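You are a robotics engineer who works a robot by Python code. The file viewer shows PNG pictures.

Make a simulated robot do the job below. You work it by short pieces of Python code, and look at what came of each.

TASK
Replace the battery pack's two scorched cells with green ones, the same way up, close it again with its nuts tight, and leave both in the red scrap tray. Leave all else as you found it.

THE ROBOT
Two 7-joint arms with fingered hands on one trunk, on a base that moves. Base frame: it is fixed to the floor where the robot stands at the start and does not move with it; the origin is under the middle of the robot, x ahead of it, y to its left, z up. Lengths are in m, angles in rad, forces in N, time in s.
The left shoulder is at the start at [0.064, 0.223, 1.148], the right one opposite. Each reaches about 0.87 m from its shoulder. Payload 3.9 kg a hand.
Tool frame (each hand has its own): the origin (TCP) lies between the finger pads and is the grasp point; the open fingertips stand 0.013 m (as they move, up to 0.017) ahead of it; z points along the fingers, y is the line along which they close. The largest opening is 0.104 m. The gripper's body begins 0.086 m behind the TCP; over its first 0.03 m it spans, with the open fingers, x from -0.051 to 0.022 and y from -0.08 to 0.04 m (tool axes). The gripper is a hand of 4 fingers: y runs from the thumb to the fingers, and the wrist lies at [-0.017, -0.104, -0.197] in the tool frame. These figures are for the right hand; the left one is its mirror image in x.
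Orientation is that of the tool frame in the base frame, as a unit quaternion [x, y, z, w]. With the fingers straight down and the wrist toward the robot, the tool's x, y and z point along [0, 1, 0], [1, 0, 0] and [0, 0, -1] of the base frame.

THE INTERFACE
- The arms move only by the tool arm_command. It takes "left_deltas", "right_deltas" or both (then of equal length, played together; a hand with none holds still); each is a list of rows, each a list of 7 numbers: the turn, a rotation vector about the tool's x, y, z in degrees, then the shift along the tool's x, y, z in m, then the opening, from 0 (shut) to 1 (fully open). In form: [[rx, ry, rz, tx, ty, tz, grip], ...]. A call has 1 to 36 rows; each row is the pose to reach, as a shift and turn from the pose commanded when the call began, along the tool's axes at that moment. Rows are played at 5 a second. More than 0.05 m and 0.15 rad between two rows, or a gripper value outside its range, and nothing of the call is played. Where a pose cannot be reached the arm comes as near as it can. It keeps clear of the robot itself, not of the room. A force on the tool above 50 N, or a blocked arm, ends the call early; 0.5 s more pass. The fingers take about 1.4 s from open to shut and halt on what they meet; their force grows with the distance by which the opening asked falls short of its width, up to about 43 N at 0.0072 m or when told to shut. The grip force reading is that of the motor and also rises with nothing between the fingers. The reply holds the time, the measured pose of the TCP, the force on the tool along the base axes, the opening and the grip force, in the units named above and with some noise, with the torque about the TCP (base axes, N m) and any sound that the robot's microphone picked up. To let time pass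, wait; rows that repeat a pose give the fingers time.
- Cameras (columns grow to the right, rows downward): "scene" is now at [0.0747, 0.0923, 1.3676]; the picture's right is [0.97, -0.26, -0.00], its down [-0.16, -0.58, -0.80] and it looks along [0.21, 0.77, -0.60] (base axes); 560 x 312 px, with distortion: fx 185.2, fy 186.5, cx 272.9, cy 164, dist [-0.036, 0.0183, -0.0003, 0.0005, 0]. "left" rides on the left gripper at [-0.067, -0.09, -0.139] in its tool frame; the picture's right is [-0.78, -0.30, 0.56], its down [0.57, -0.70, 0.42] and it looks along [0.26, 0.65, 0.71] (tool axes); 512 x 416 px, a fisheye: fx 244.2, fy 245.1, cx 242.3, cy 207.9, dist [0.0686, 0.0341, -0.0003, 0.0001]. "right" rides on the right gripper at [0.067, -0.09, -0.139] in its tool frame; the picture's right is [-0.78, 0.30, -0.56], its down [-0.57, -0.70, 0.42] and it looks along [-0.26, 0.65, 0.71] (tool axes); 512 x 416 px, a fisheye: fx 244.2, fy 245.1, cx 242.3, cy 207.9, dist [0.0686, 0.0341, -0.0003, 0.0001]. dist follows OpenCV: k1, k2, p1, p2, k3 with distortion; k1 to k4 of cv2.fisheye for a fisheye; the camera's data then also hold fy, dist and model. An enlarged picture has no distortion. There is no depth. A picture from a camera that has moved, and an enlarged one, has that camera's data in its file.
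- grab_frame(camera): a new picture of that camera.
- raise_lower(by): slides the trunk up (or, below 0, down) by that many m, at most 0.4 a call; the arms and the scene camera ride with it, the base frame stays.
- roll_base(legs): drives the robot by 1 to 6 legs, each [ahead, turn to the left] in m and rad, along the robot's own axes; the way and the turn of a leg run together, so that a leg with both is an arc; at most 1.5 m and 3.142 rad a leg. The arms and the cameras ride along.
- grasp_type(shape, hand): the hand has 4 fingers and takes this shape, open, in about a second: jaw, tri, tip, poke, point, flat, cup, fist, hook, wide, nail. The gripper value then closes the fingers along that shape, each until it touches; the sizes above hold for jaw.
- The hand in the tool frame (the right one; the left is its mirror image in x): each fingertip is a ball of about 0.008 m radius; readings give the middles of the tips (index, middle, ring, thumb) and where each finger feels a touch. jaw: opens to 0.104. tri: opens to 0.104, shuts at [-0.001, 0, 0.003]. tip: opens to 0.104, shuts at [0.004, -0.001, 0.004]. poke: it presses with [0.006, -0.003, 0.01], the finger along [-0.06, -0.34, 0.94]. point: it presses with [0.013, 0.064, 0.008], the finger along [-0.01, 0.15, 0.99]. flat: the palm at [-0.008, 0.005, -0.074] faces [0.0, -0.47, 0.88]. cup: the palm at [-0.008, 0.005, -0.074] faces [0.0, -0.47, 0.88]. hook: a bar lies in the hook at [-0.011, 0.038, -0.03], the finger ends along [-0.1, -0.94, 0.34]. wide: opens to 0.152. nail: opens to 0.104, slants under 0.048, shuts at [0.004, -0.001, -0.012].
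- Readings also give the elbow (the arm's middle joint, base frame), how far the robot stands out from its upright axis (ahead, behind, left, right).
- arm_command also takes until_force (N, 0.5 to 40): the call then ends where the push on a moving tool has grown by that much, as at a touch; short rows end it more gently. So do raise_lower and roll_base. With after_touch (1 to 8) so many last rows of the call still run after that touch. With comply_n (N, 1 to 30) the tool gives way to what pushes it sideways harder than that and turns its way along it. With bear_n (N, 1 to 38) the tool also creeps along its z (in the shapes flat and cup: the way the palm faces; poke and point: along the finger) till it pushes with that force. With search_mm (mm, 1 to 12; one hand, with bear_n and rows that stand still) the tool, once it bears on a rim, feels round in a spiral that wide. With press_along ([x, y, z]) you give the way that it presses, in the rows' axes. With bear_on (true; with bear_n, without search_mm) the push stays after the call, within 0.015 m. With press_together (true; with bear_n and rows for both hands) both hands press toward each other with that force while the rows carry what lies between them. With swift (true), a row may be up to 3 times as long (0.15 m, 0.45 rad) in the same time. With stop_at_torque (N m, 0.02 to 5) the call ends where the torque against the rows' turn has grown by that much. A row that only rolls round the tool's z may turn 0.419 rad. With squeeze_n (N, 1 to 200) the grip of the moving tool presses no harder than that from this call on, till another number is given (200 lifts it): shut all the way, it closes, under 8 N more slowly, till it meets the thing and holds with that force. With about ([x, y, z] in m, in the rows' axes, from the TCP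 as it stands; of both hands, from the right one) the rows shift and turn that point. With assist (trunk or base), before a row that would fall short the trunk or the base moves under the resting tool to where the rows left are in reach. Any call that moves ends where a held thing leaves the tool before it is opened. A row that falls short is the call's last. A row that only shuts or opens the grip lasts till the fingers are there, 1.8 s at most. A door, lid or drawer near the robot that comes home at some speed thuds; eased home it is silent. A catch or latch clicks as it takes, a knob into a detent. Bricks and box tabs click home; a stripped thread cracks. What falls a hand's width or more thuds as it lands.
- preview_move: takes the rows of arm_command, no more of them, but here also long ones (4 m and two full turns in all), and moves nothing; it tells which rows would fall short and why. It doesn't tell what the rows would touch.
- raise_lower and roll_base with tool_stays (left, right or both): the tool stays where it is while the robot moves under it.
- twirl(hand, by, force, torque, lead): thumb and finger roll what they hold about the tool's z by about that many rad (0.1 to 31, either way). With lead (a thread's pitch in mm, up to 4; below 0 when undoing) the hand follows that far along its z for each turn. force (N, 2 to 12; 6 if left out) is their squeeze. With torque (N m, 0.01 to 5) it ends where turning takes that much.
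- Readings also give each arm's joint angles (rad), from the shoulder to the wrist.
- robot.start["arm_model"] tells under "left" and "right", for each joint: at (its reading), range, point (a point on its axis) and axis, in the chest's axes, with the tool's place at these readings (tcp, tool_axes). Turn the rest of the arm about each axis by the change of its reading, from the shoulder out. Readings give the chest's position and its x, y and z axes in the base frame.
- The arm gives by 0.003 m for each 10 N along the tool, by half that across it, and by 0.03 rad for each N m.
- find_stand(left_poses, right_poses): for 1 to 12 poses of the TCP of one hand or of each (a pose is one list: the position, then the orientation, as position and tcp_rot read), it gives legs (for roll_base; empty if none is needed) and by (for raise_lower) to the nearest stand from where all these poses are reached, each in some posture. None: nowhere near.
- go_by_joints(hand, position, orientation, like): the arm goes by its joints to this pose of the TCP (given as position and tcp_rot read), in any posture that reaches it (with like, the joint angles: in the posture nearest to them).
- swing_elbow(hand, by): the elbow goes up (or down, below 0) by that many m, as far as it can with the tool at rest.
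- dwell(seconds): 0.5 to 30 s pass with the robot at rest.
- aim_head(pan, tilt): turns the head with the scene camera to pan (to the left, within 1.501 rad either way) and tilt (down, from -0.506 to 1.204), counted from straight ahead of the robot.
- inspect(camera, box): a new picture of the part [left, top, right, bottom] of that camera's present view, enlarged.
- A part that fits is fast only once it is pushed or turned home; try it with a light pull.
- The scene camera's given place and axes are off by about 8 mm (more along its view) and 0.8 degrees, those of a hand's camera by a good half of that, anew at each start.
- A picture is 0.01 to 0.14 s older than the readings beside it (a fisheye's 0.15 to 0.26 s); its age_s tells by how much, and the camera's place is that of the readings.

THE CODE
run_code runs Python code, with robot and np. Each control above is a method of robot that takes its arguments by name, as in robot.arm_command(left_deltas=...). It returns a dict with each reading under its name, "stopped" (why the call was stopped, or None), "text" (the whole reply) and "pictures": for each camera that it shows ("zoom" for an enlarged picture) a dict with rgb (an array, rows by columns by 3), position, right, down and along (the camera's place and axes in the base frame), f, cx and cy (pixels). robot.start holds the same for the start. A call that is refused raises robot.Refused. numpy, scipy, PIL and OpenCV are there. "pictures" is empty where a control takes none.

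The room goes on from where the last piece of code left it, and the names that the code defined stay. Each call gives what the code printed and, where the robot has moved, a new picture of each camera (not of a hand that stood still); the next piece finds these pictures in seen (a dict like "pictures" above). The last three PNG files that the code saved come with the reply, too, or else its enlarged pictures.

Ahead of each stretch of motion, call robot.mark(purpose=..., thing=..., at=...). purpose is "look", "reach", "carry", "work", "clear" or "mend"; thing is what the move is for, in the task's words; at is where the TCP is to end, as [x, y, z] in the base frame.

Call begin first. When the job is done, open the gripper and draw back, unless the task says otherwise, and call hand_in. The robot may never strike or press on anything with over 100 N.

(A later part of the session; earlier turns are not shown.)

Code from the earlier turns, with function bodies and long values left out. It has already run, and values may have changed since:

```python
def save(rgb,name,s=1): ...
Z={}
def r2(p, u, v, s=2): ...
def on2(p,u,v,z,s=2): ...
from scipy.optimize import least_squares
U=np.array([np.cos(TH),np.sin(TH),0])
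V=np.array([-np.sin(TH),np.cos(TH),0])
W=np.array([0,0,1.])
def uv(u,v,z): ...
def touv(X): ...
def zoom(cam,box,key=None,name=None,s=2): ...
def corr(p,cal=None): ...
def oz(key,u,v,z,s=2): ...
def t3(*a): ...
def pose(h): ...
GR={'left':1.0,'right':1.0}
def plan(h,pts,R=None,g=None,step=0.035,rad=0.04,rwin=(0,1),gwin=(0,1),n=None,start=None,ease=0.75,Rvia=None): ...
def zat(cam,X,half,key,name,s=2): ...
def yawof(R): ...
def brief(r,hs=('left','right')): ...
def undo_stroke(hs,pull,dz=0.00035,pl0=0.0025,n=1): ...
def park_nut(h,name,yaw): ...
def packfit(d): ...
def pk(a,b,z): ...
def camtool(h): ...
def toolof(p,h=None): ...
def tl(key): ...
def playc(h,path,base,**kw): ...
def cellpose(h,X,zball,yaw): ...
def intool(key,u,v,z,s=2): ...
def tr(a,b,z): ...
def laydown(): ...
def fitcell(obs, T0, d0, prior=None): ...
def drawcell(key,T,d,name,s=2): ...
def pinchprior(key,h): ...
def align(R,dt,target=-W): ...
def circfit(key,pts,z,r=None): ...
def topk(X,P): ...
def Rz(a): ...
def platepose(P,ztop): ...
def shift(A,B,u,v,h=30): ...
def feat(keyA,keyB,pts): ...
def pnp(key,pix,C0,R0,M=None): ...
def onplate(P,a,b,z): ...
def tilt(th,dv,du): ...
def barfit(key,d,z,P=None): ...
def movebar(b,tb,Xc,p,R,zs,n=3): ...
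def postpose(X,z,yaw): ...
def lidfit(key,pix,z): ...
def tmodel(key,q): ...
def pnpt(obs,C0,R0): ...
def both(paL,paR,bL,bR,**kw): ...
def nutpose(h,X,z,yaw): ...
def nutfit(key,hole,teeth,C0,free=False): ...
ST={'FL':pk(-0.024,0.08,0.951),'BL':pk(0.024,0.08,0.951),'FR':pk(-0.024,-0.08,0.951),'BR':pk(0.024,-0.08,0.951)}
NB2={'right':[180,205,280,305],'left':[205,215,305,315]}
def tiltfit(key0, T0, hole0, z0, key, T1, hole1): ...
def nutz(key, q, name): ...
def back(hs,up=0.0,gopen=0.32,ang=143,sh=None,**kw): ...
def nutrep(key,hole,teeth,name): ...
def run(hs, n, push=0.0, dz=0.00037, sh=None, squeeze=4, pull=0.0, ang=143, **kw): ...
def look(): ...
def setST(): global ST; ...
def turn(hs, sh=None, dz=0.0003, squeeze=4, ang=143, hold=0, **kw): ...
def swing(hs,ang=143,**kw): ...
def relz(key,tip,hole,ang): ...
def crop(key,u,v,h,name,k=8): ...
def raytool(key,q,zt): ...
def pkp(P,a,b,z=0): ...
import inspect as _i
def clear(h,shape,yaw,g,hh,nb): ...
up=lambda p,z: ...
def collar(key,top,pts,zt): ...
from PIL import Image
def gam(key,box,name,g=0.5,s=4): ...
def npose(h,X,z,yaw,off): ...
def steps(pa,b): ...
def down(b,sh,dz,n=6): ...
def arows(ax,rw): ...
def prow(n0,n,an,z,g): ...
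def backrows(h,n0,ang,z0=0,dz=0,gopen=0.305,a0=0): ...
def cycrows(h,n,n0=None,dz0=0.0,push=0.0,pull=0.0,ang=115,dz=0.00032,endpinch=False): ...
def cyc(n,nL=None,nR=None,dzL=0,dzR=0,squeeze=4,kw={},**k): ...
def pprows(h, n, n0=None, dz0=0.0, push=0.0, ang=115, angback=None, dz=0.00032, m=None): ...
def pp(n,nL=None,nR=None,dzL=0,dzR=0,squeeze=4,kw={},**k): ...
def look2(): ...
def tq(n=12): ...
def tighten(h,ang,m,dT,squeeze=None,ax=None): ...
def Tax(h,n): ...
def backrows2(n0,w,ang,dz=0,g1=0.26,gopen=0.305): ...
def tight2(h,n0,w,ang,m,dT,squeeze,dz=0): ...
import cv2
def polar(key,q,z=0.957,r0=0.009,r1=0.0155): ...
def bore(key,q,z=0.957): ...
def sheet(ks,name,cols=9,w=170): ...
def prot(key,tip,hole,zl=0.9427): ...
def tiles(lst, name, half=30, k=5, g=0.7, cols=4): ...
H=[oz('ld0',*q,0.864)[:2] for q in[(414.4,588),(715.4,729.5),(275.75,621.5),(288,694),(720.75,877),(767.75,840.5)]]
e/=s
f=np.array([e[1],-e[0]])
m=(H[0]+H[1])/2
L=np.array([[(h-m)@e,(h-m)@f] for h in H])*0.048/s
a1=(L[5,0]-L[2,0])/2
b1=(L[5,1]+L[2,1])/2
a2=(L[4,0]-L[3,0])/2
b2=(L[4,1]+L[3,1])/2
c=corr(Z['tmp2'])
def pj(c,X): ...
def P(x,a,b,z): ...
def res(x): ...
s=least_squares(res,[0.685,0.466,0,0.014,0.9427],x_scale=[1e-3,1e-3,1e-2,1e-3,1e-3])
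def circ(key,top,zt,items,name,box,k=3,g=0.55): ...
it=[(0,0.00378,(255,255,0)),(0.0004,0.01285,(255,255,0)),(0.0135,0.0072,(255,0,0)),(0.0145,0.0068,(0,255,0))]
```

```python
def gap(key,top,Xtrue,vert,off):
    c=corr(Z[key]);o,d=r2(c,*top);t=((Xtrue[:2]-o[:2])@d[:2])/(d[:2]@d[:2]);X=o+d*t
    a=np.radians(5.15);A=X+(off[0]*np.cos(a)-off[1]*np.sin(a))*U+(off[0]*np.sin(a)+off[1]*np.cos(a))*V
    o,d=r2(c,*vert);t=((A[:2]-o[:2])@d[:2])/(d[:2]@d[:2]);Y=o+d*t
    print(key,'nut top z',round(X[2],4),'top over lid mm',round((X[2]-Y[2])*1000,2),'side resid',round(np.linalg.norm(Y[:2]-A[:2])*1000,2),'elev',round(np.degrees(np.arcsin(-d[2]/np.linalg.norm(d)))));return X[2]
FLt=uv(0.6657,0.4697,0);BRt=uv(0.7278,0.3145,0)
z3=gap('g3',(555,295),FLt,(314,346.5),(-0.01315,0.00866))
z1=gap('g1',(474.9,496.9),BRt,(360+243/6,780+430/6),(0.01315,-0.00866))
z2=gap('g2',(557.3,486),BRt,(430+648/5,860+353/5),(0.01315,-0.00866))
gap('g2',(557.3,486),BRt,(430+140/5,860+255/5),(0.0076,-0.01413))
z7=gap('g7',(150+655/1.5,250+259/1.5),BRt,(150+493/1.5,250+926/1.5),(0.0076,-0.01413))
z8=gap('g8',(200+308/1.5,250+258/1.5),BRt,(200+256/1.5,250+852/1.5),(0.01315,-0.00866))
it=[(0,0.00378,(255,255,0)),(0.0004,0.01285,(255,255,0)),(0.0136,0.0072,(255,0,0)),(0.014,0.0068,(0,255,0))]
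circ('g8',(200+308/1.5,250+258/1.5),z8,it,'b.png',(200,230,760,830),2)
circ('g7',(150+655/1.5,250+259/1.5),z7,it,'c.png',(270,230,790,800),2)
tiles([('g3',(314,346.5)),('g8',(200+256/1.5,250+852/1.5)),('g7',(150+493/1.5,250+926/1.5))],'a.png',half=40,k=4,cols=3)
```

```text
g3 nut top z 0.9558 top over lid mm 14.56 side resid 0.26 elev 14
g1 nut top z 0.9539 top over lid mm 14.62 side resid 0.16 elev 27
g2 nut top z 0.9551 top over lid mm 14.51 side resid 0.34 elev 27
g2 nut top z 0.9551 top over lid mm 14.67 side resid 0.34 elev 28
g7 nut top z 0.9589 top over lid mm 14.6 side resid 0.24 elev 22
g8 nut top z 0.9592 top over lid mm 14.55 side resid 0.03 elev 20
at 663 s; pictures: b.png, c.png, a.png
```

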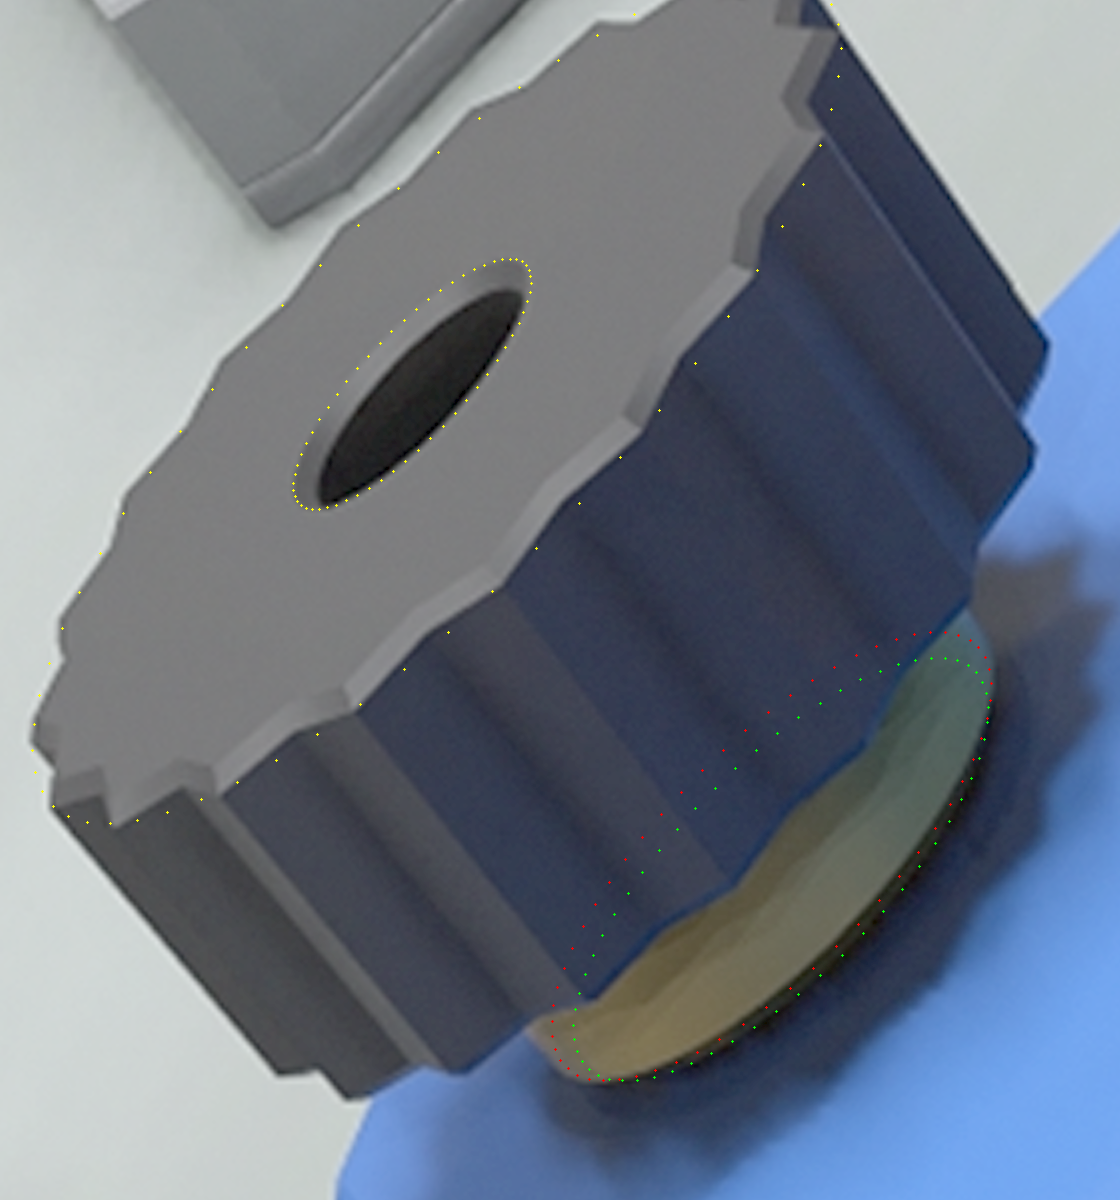

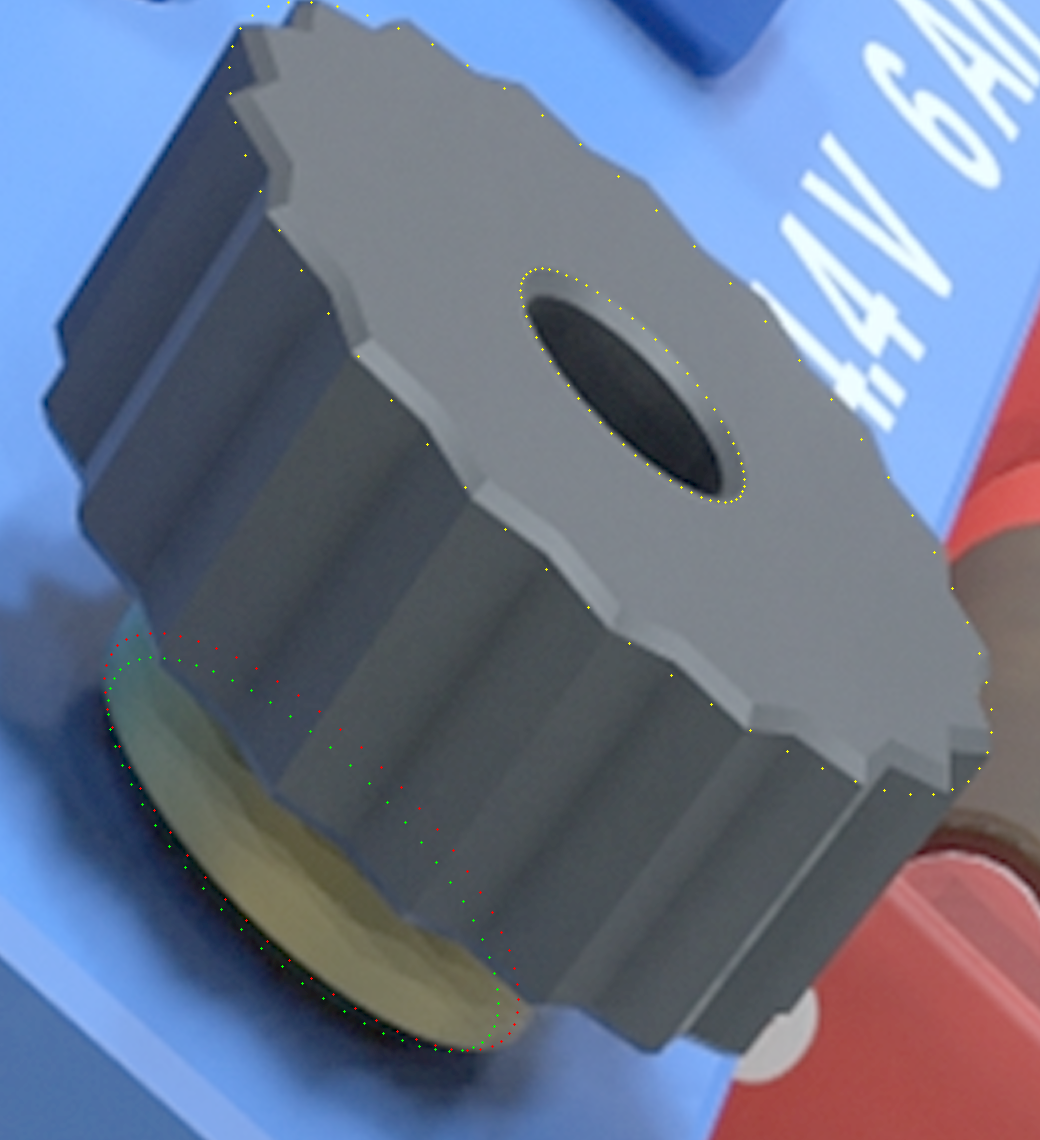

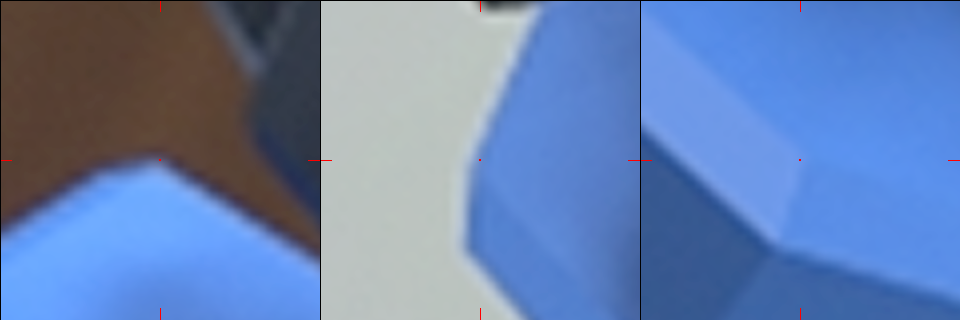

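```python
def gap2(key,top,zt,verts,ang):
    c=corr(Z[key]);X=on2(c,top[0],top[1],zt,2);a=np.radians(ang);out=[]
    for vert,off in verts:
        A=X+(off[0]*np.cos(a)-off[1]*np.sin(a))*U+(off[0]*np.sin(a)+off[1]*np.cos(a))*V
        o,d=r2(c,*vert);t=((A[:2]-o[:2])@d[:2])/(d[:2]@d[:2]);Y=o+d*t
        out.append((round((X[2]-Y[2])*1000,2),round(float(np.cross(d/np.linalg.norm(d[:2]),Y-A)[2])*1000,2)))
    print(key,touv(X),'elev',round(np.degrees(np.arcsin(-d[2]/np.linalg.norm(d)))),out)
gap2('tmp2',(803.5,289),0.957,[((704,540.3),(-0.0076,0.01413)),((823.3,526),(-0.01315,0.00866))],0.15)
gap2('tmp2',(378,91),0.957,[((181,265),(0.0076,0.01413)),((187,211.5),(0.01315,0.00866))],0.15)
tiles([('right0',(453,513)),('right0',(630,450)),('right0',(472,626)),('right0',(527,637)),('right0',(735,543)),('right0',(725,518)),('l4',(720,706)),('l4',(884,738)),('l4',(872,793)),('m1',(581,828)),('m1',(340,975)),('m0',(614,790))],'a.png',half=36,k=4,cols=4)
save(Z['r1']['rgb'],'b.png',2);save(Z['l1']['rgb'],'c.png',2)
```

```text
tmp2 [0.6623 0.466  0.957 ] elev 49 [(np.float64(14.09), 0.42), (np.float64(14.06), -0.08)]
tmp2 [0.7103 0.4659 0.957 ] elev 44 [(np.float64(13.87), 0.42), (np.float64(14.31), 0.73)]
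at 663 s; pictures: a.png, b.png, c.png
```

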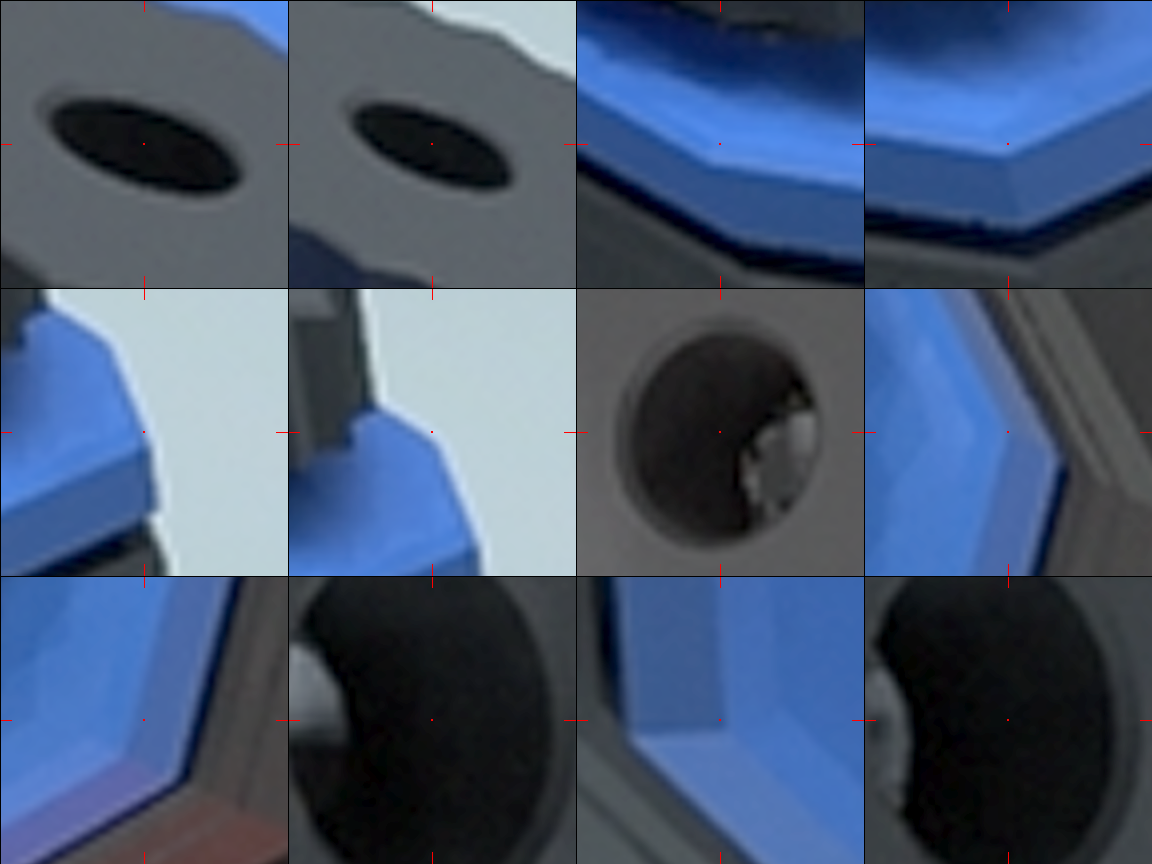

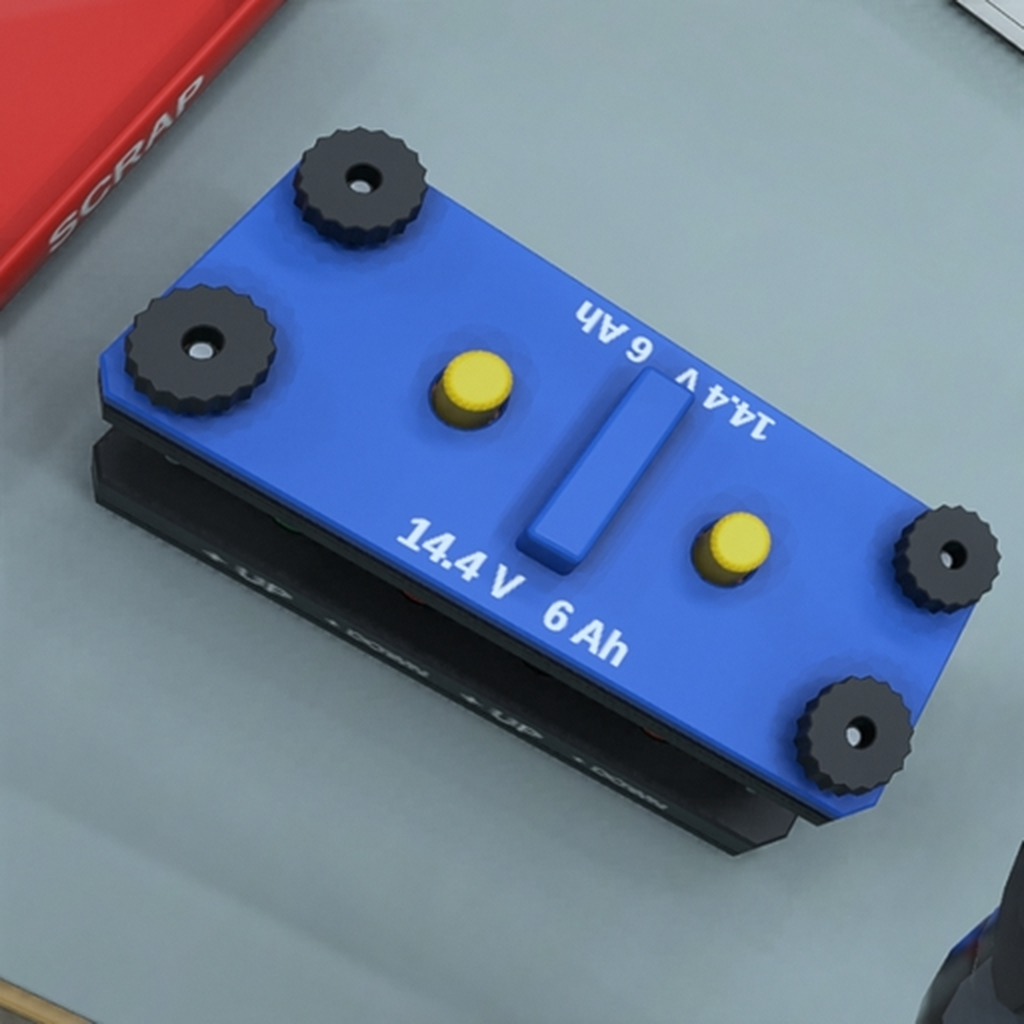

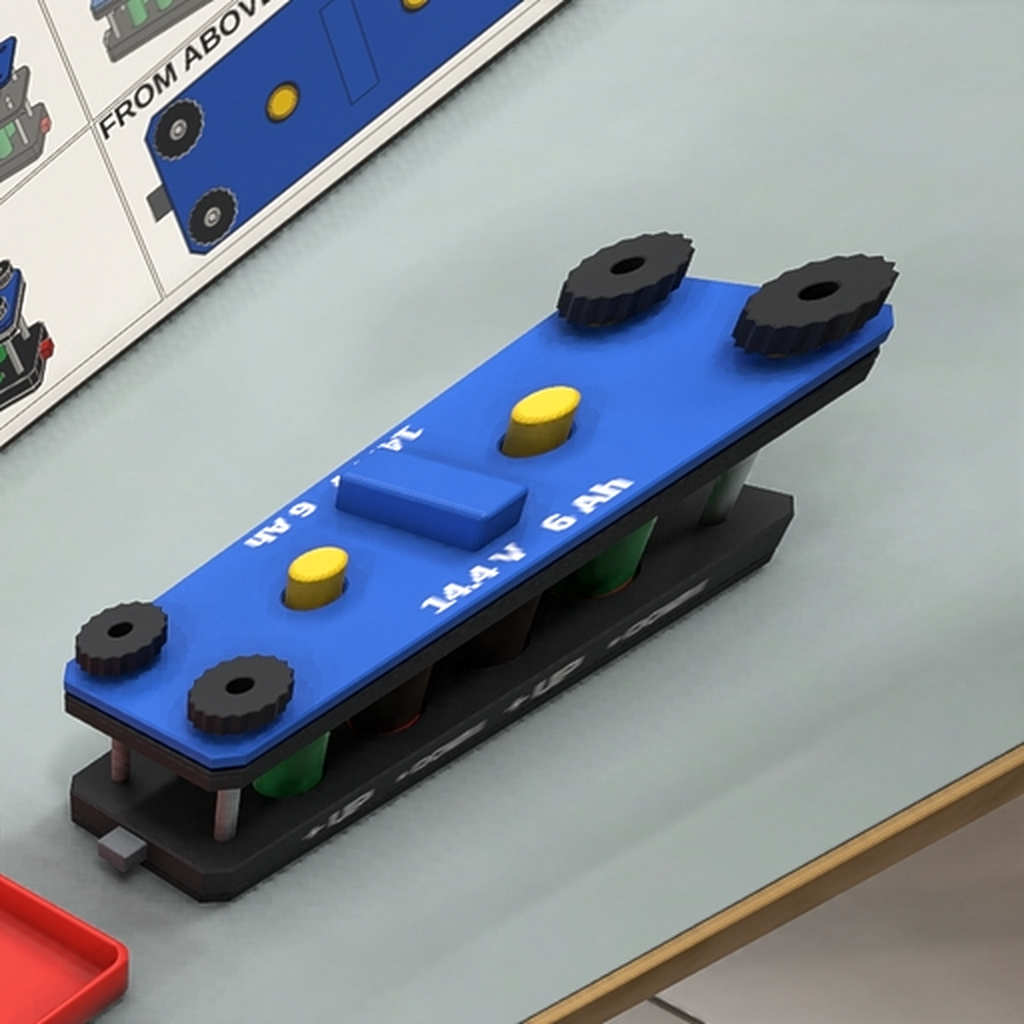

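```python
robot.mark(purpose='work',thing='nut FL',at=[float(x) for x in pose('left')[0]])
zoom('left',NB2['left'],'e0',None)
ax=np.array([0.0022,0.0012]);ek=['e0']
for k in range(1,5):
    rw=([prow(ax,ax,0,0,0)] if k==1 else [])+[prow(ax,ax,4.5*i,0,0) for i in(1,2)]
    r=robot.arm_command(left_deltas=rw,squeeze_n=16,stop_at_torque=0.2);brief(r)
    zoom('left',NB2['left'],'e%d'%k,None);ek.append('e%d'%k)
    if r['stopped'] or r['left_wrist_torque'][2]>0.27 or np.linalg.norm(r['left_ft_force'])>9: break
Image.fromarray(((np.hstack([Z[k]['rgb'][80:380,40:340] for k in ek])/255.)**0.6*255).astype(np.uint8)).save('a.png')
save(Z[ek[-1]]['rgb'],'b.png',2);zat('scene',pk(0,0.0,0.955),30,'t4','c.png')
```

```text
664.5 left axis [0.6675 0.47   0.9569] yaw -104.8 F [3.6, -3.7, 1.0]  T [-0.05, 0.01, 0.24] w 0.0175 gf 16.4 tips [-0.0078, 0.0171, 0.0041] [-0.0009, -0.0155, 0.0018]
664.5 right axis [0.7296 0.3097 0.96  ] yaw 41.1 F [-0.7, 0.2, 0.3]  T [0.01, -0.02, 0.11] w 0.0173 gf 7.4 tips [0.0081, 0.0185, 0.0039] [-0.0011, -0.0167, 0.0027]
665.2 left axis [0.6677 0.4695 0.9569] yaw -113.6 F [3.2, -2.8, 0.6]  T [-0.05, 0.01, 0.28] w 0.0174 gf 16.0 tips [-0.0078, 0.0171, 0.0041] [-0.0018, -0.0162, 0.0019]
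665.2 right axis [0.7295 0.3096 0.96  ] yaw 40.9 F [-0.7, 0.3, 1.1]  T [0.05, 0.02, 0.05] w 0.0171 gf 8.0 tips [0.0081, 0.0185, 0.0039] [0.0002, -0.0161, 0.0037]
at 665 s; pictures: scene, left, a.png, b.png, c.png
```

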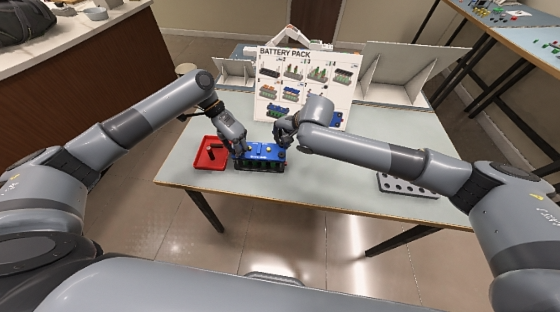

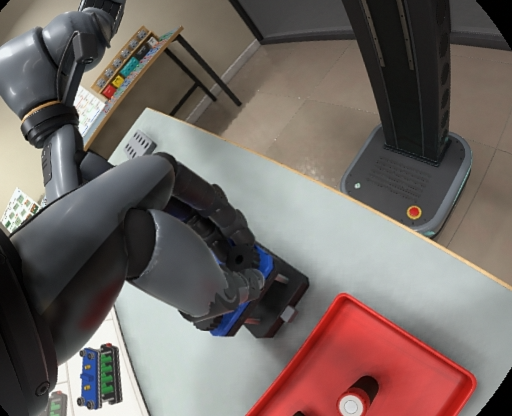

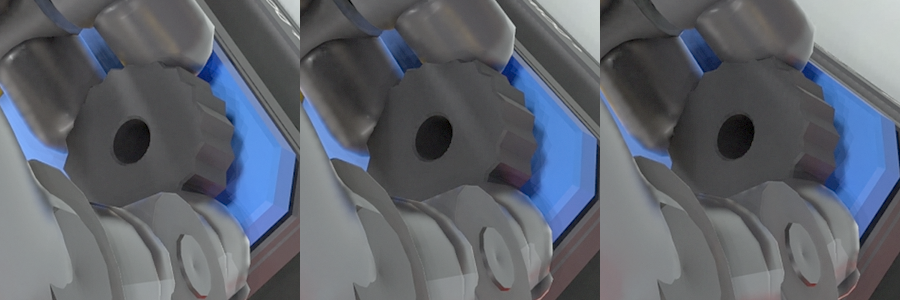

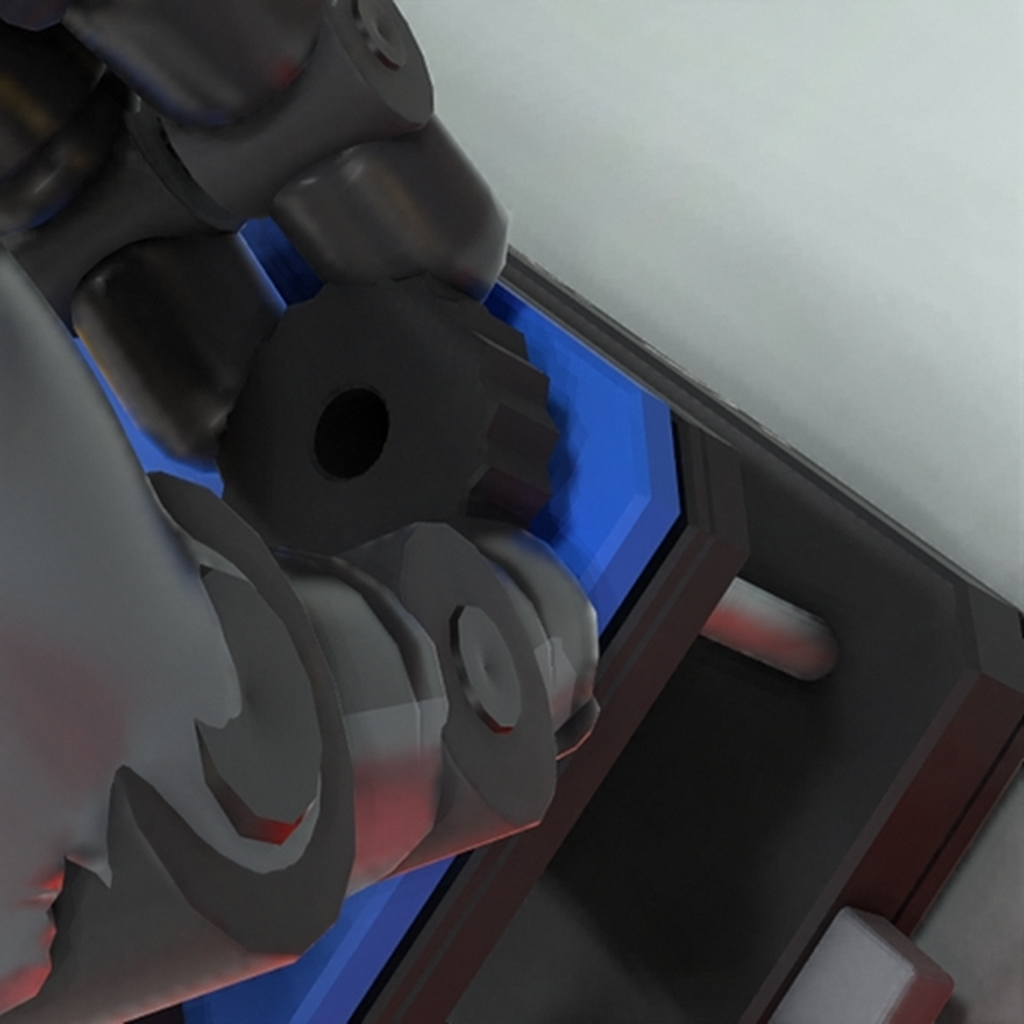

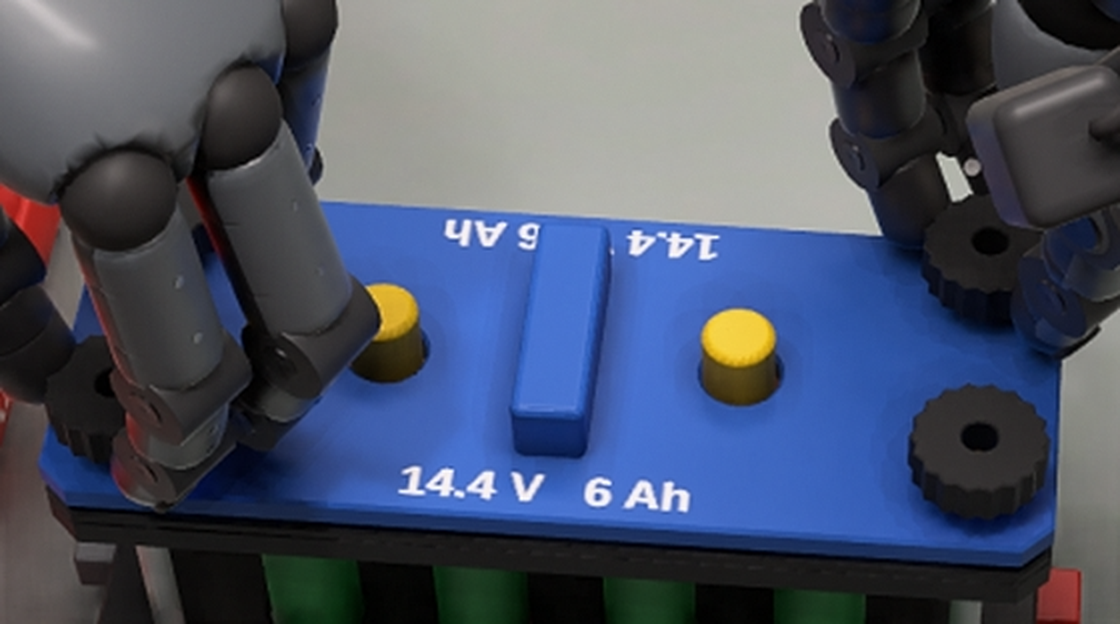

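```python
Image.fromarray(np.vstack([polar('e0',(343,441)),polar('e1',(347,435)),polar('e2',(350,433))])).resize((1800,495),Image.BICUBIC).save('b.png')
```

```text
at 665 s; pictures: b.png
```

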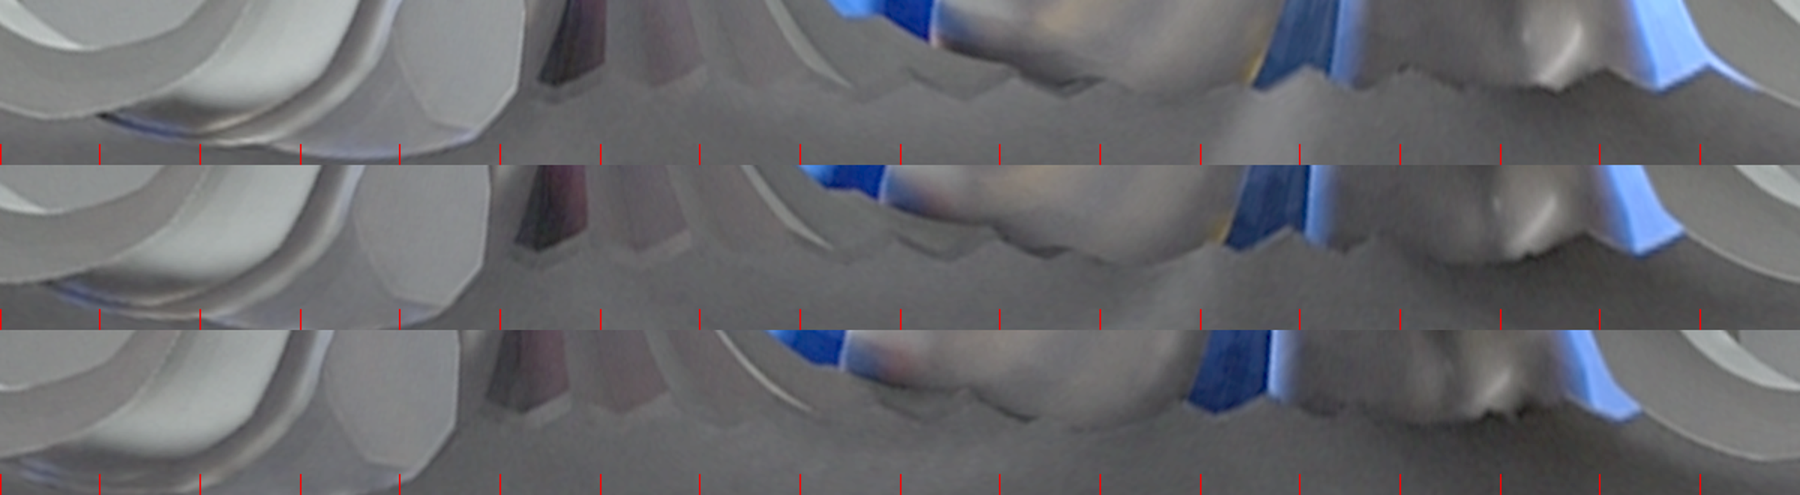

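```python
nR=raytool('bR5',(598,409),0.0015)[:2];print(nR)
wR=np.array([0.0,0.0004]);ax=np.array([0.002,0.0012])
b=[[0.,0,0,0,0,0,0]]*2+backrows2(nR,wR,70,dz=0.0005)
a=[prow(ax,ax,-4,0,0),prow(ax,ax,-8,0,0)];a+=[a[-1]]*(len(b)-2)
robot.mark(purpose='work',thing='nut BR',at=[float(x) for x in pose('right')[0]])
r=robot.arm_command(left_deltas=a,right_deltas=b);GR['right']=0.305;brief(r)
look2();Z['f0']=Z['t2']
```

```text
[0.0015 0.0013]
668.4 left axis [0.6671 0.4699 0.9572] yaw -105.9 F [-0.3, -0.3, 0.6]  T [-0.01, 0.0, 0.16] w 0.0176 gf 15.6 tips [-0.0078, 0.0171, 0.0041] [0.0009, -0.0155, 0.0017]
668.4 right axis [0.7277 0.3134 0.9572] yaw 110.9 F [0.8, 0.3, 0.6]  T [0.01, 0.01, 0.01] w 0.0306 gf 0.1 tips [0.0088, 0.0235, 0.0036] [0.0002, -0.0254, 0.0027]
L (array([0.6651, 0.4704, 0.9589]), np.float64(-105.93913882931922), array([ 0.0035, -0.0119, -0.9999])) R (array([0.7273, 0.3131, 0.9574]), np.float64(110.89579692980736), array([ 0.0003, -0.0028, -1.    ]))
at 668 s; pictures: scene, right, left, c.png, a.png
```

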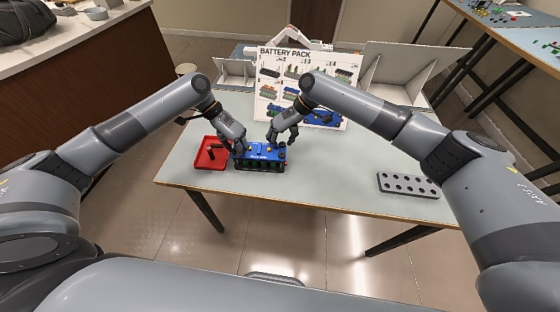

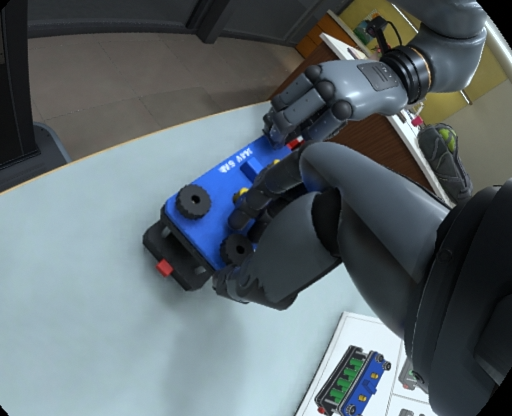

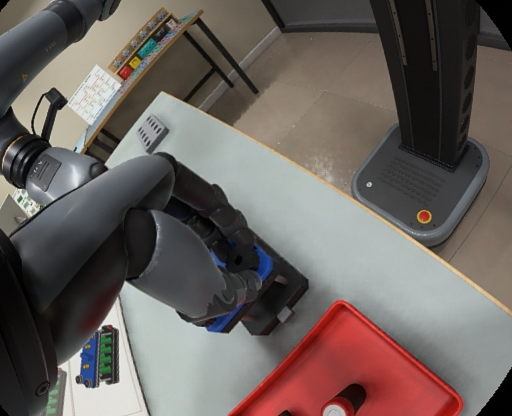

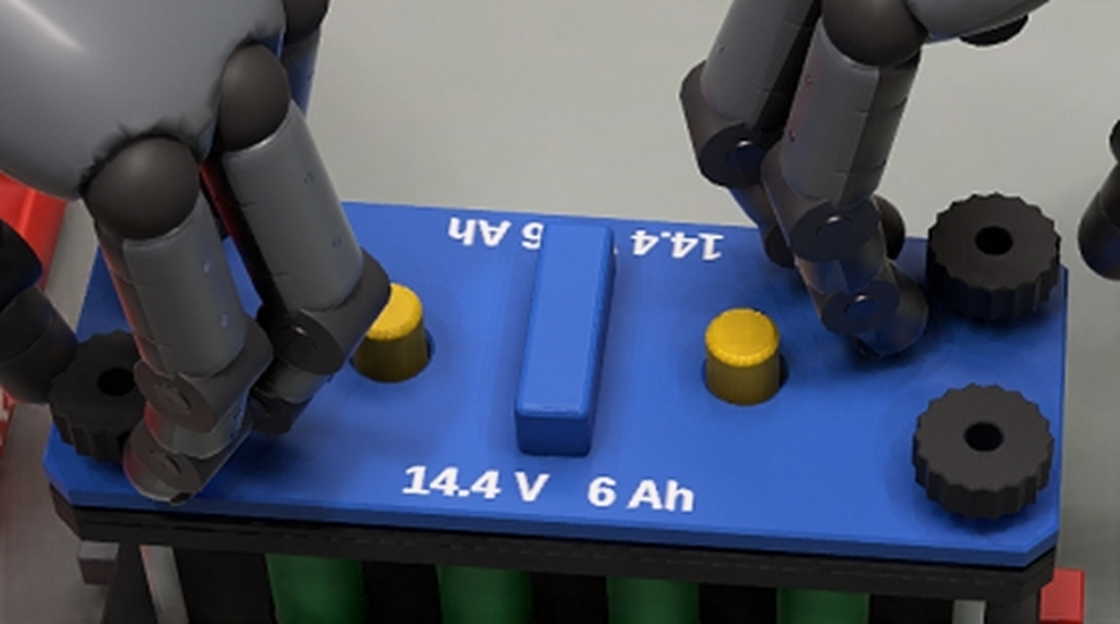

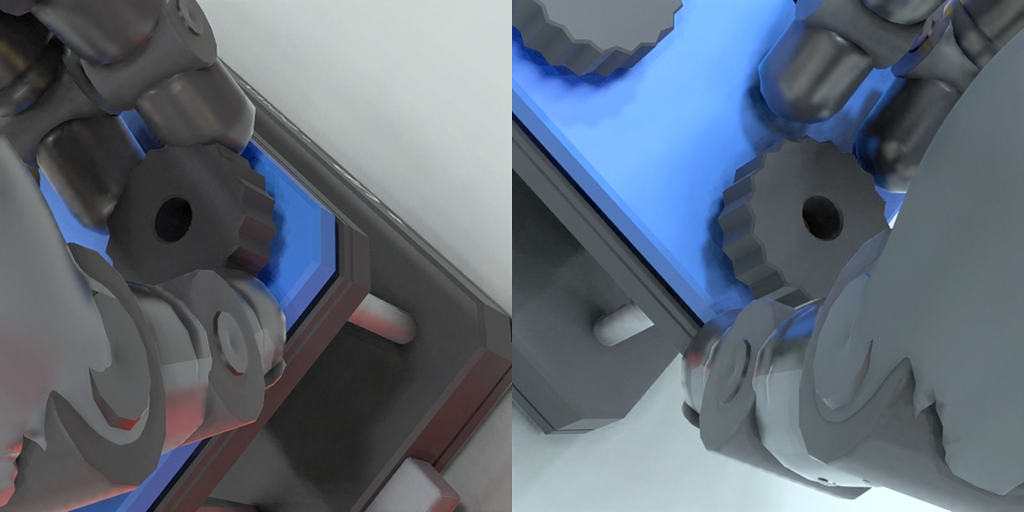

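```python
nR=raytool('t2',(622,435),0.0008)[:2];print(nR)
r=tight2('right',nR,np.array([0.0,0.0003]),48,16,0.235,16)
look2();Z['f1']=Z['t2'];save(Z['t2']['rgb'],'b.png',2)
```

```text
[-0.0008  0.0001]
672.7 left axis [0.6672 0.47   0.9582] yaw -105.7 F [0.6, -0.6, -0.2]  T [0.0, -0.02, 0.09] w 0.0179 gf 16.3 tips [-0.0074, 0.0151, 0.0036] [0.0008, -0.0171, 0.002]
672.7 right axis [0.7282 0.3128 0.9578] yaw 84.3 F [-2.0, -0.3, -0.2]  T [0.03, 0.02, 0.25] w 0.016 gf 16.4 tips [0.008, 0.0146, 0.0032] [-0.0002, -0.0171, 0.0031]
STOPPED stopped in row 12 (right hand): the torque grew by the amount asked; the commanded pose is now the measured one
L (array([0.6659, 0.4707, 0.9574]), np.float64(-105.70694193879504), array([ 0.0047, -0.0132, -0.9999])) R (array([0.7273, 0.315 , 0.9567]), np.float64(84.09665873705487), array([ 0.0013,  0.0016, -1.    ]))
at 673 s; pictures: scene, right, c.png, a.png, b.png
```

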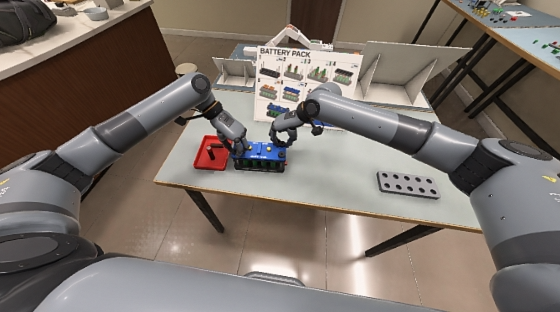

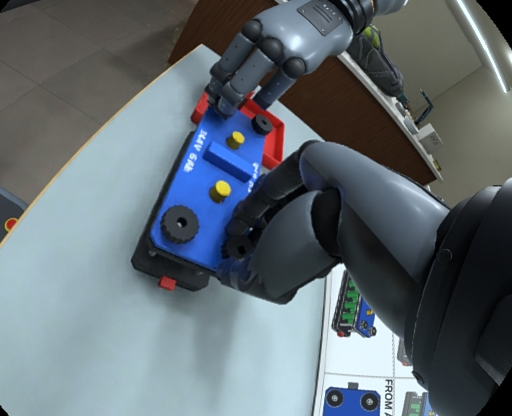

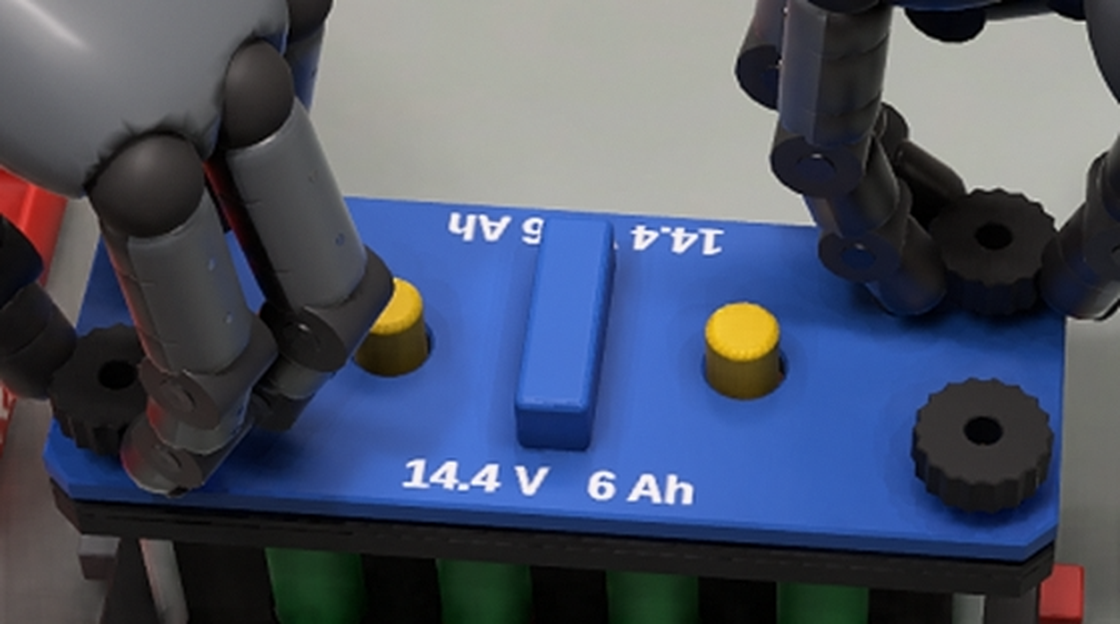

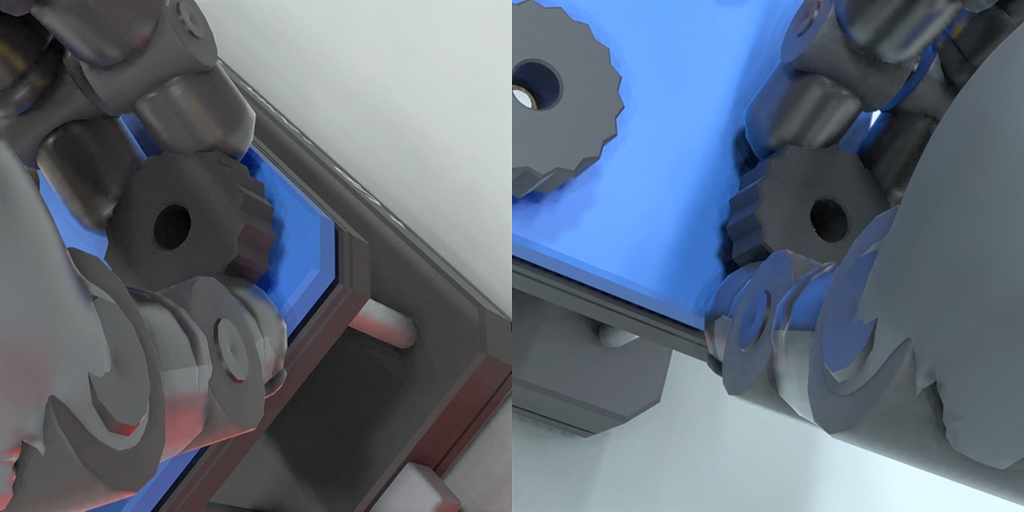

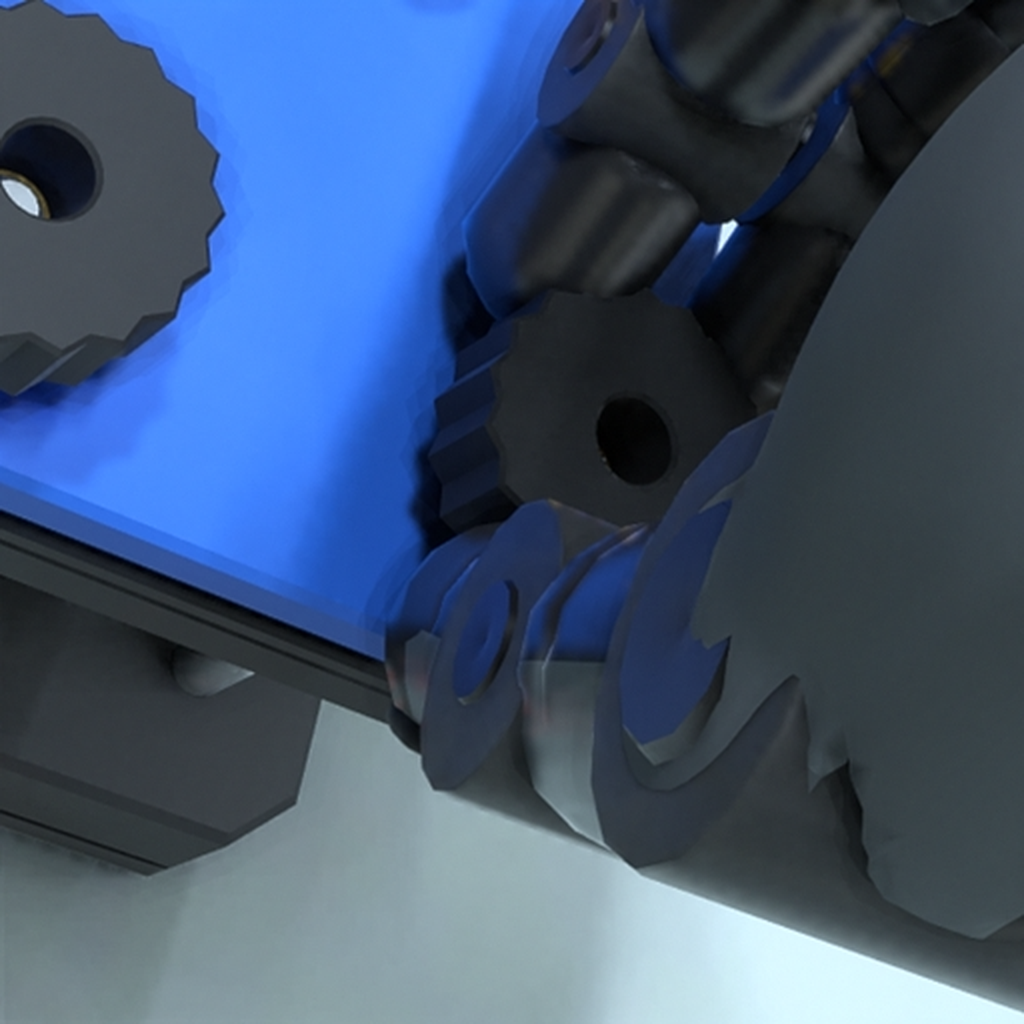

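```python
d={'FR':oz('t4',982,430,0.9578),'FL':oz('t4',116,373,0.9578),'BR':oz('t4',994,235,0.9578)};print(d,packfit(d));PK=packfit(d)[0];setST()
print(oz('t2',50,168,0.9575),oz('t2',636,440,0.9575),oz('t1',344,452,0.9575))
bL=toolof(Z['t1']);bR=toolof(Z['t2'])
pL,RL=npose('left',ST['BL']+0.0006*U,0.9588,-75,np.array([0.0022,0.001]));pR,RR=npose('right',ST['FR'],0.9583,110,np.array([0.0,0.0003]))
paL=[(bL[0],bL[1],0.31)]+plan('left',[up(bL[0],0.982),up(pL,0.982),pL],RL,0.33,rad=0.008,rwin=(0.1,0.85),gwin=(0.2,0.6),n=11,start=(bL[0],bL[1],0.31),ease=0.4)
paR=[(bR[0],bR[1],0.31)]+plan('right',[up(bR[0],0.982),up(pR,0.982),pR],RR,0.33,rad=0.008,rwin=(0.1,0.85),gwin=(0.2,0.6),n=11,start=(bR[0],bR[1],0.31),ease=0.4)
print(steps(paL,bL),steps(paR,bR))
for a,b in zip(paL,paR): print(touv(a[0]),round(yawof(a[1])),touv(b[0]),round(yawof(b[1])))
robot.mark(purpose='reach',thing='nuts BL and FR',at=[float(x) for x in pR])
r=both(paL,paR,bL,bR)
look2()
```

```text
{'FR': array([0.68  , 0.3103, 0.9578]), 'FL': array([0.6668, 0.4698, 0.9578]), 'BR': array([0.7279, 0.314 , 0.9578])} (array([0.6973, 0.392 , 4.716 ]), np.float64(0.1654532149424348))
[0.6808 0.3105 0.9575] [0.7286 0.3143 0.9575] [0.6673 0.4699 0.9575]
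(np.float64(0.009683603929838386), 0.07786622586005376) (np.float64(0.009849881975167611), 0.0656700393804748)
[0.6659 0.4707 0.9574] -106 [0.7273 0.315  0.9567] 84
[0.6659 0.4707 0.9631] -106 [0.7273 0.315  0.9625] 84
[0.6659 0.4707 0.9702] -104 [0.7273 0.315  0.9697] 86
[0.6667 0.4707 0.9783] -100 [0.7266 0.3149 0.978 ] 89
[0.6744 0.4713 0.982 ] -96 [0.719  0.3141 0.982 ] 92
[0.6839 0.472  0.982 ] -92 [0.7094 0.3131 0.982 ] 96
[0.6935 0.4727 0.982 ] -87 [0.6996 0.312  0.982 ] 100
[0.703  0.4733 0.982 ] -83 [0.6899 0.311  0.982 ] 103
[0.7113 0.4739 0.9795] -79 [0.6816 0.3101 0.9794] 107
[0.7129 0.4741 0.9716] -75 [0.6801 0.31   0.9713] 110
[0.7129 0.4741 0.9645] -75 [0.6801 0.31   0.9641] 110
[0.7129 0.4741 0.9588] -75 [0.6801 0.31   0.9583] 110
676.4 left axis [0.7159 0.4733 0.9598] yaw -75.5 F [0.9, -0.2, 0.9]  T [0.01, -0.01, 0.03] w 0.0347 gf 0.1 tips [-0.0089, 0.0246, 0.0039] [0.0005, -0.0254, 0.0021]
676.4 right axis [0.6799 0.3104 0.9593] yaw 109.8 F [0.1, 0.9, -1.0]  T [0.02, -0.01, 0.01] w 0.0339 gf 0.1 tips [0.0088, 0.0249, 0.0032] [-0.0003, -0.0258, 0.0029]
L (array([0.7127, 0.4732, 0.9602]), np.float64(-75.33636219294203), array([-0.0006, -0.0019, -1.    ])) R (array([0.6777, 0.3094, 0.9603]), np.float64(109.72308436954609), array([ 0.0025, -0.0068, -1.    ]))
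at 676 s; pictures: scene, right, left, c.png, a.png
```

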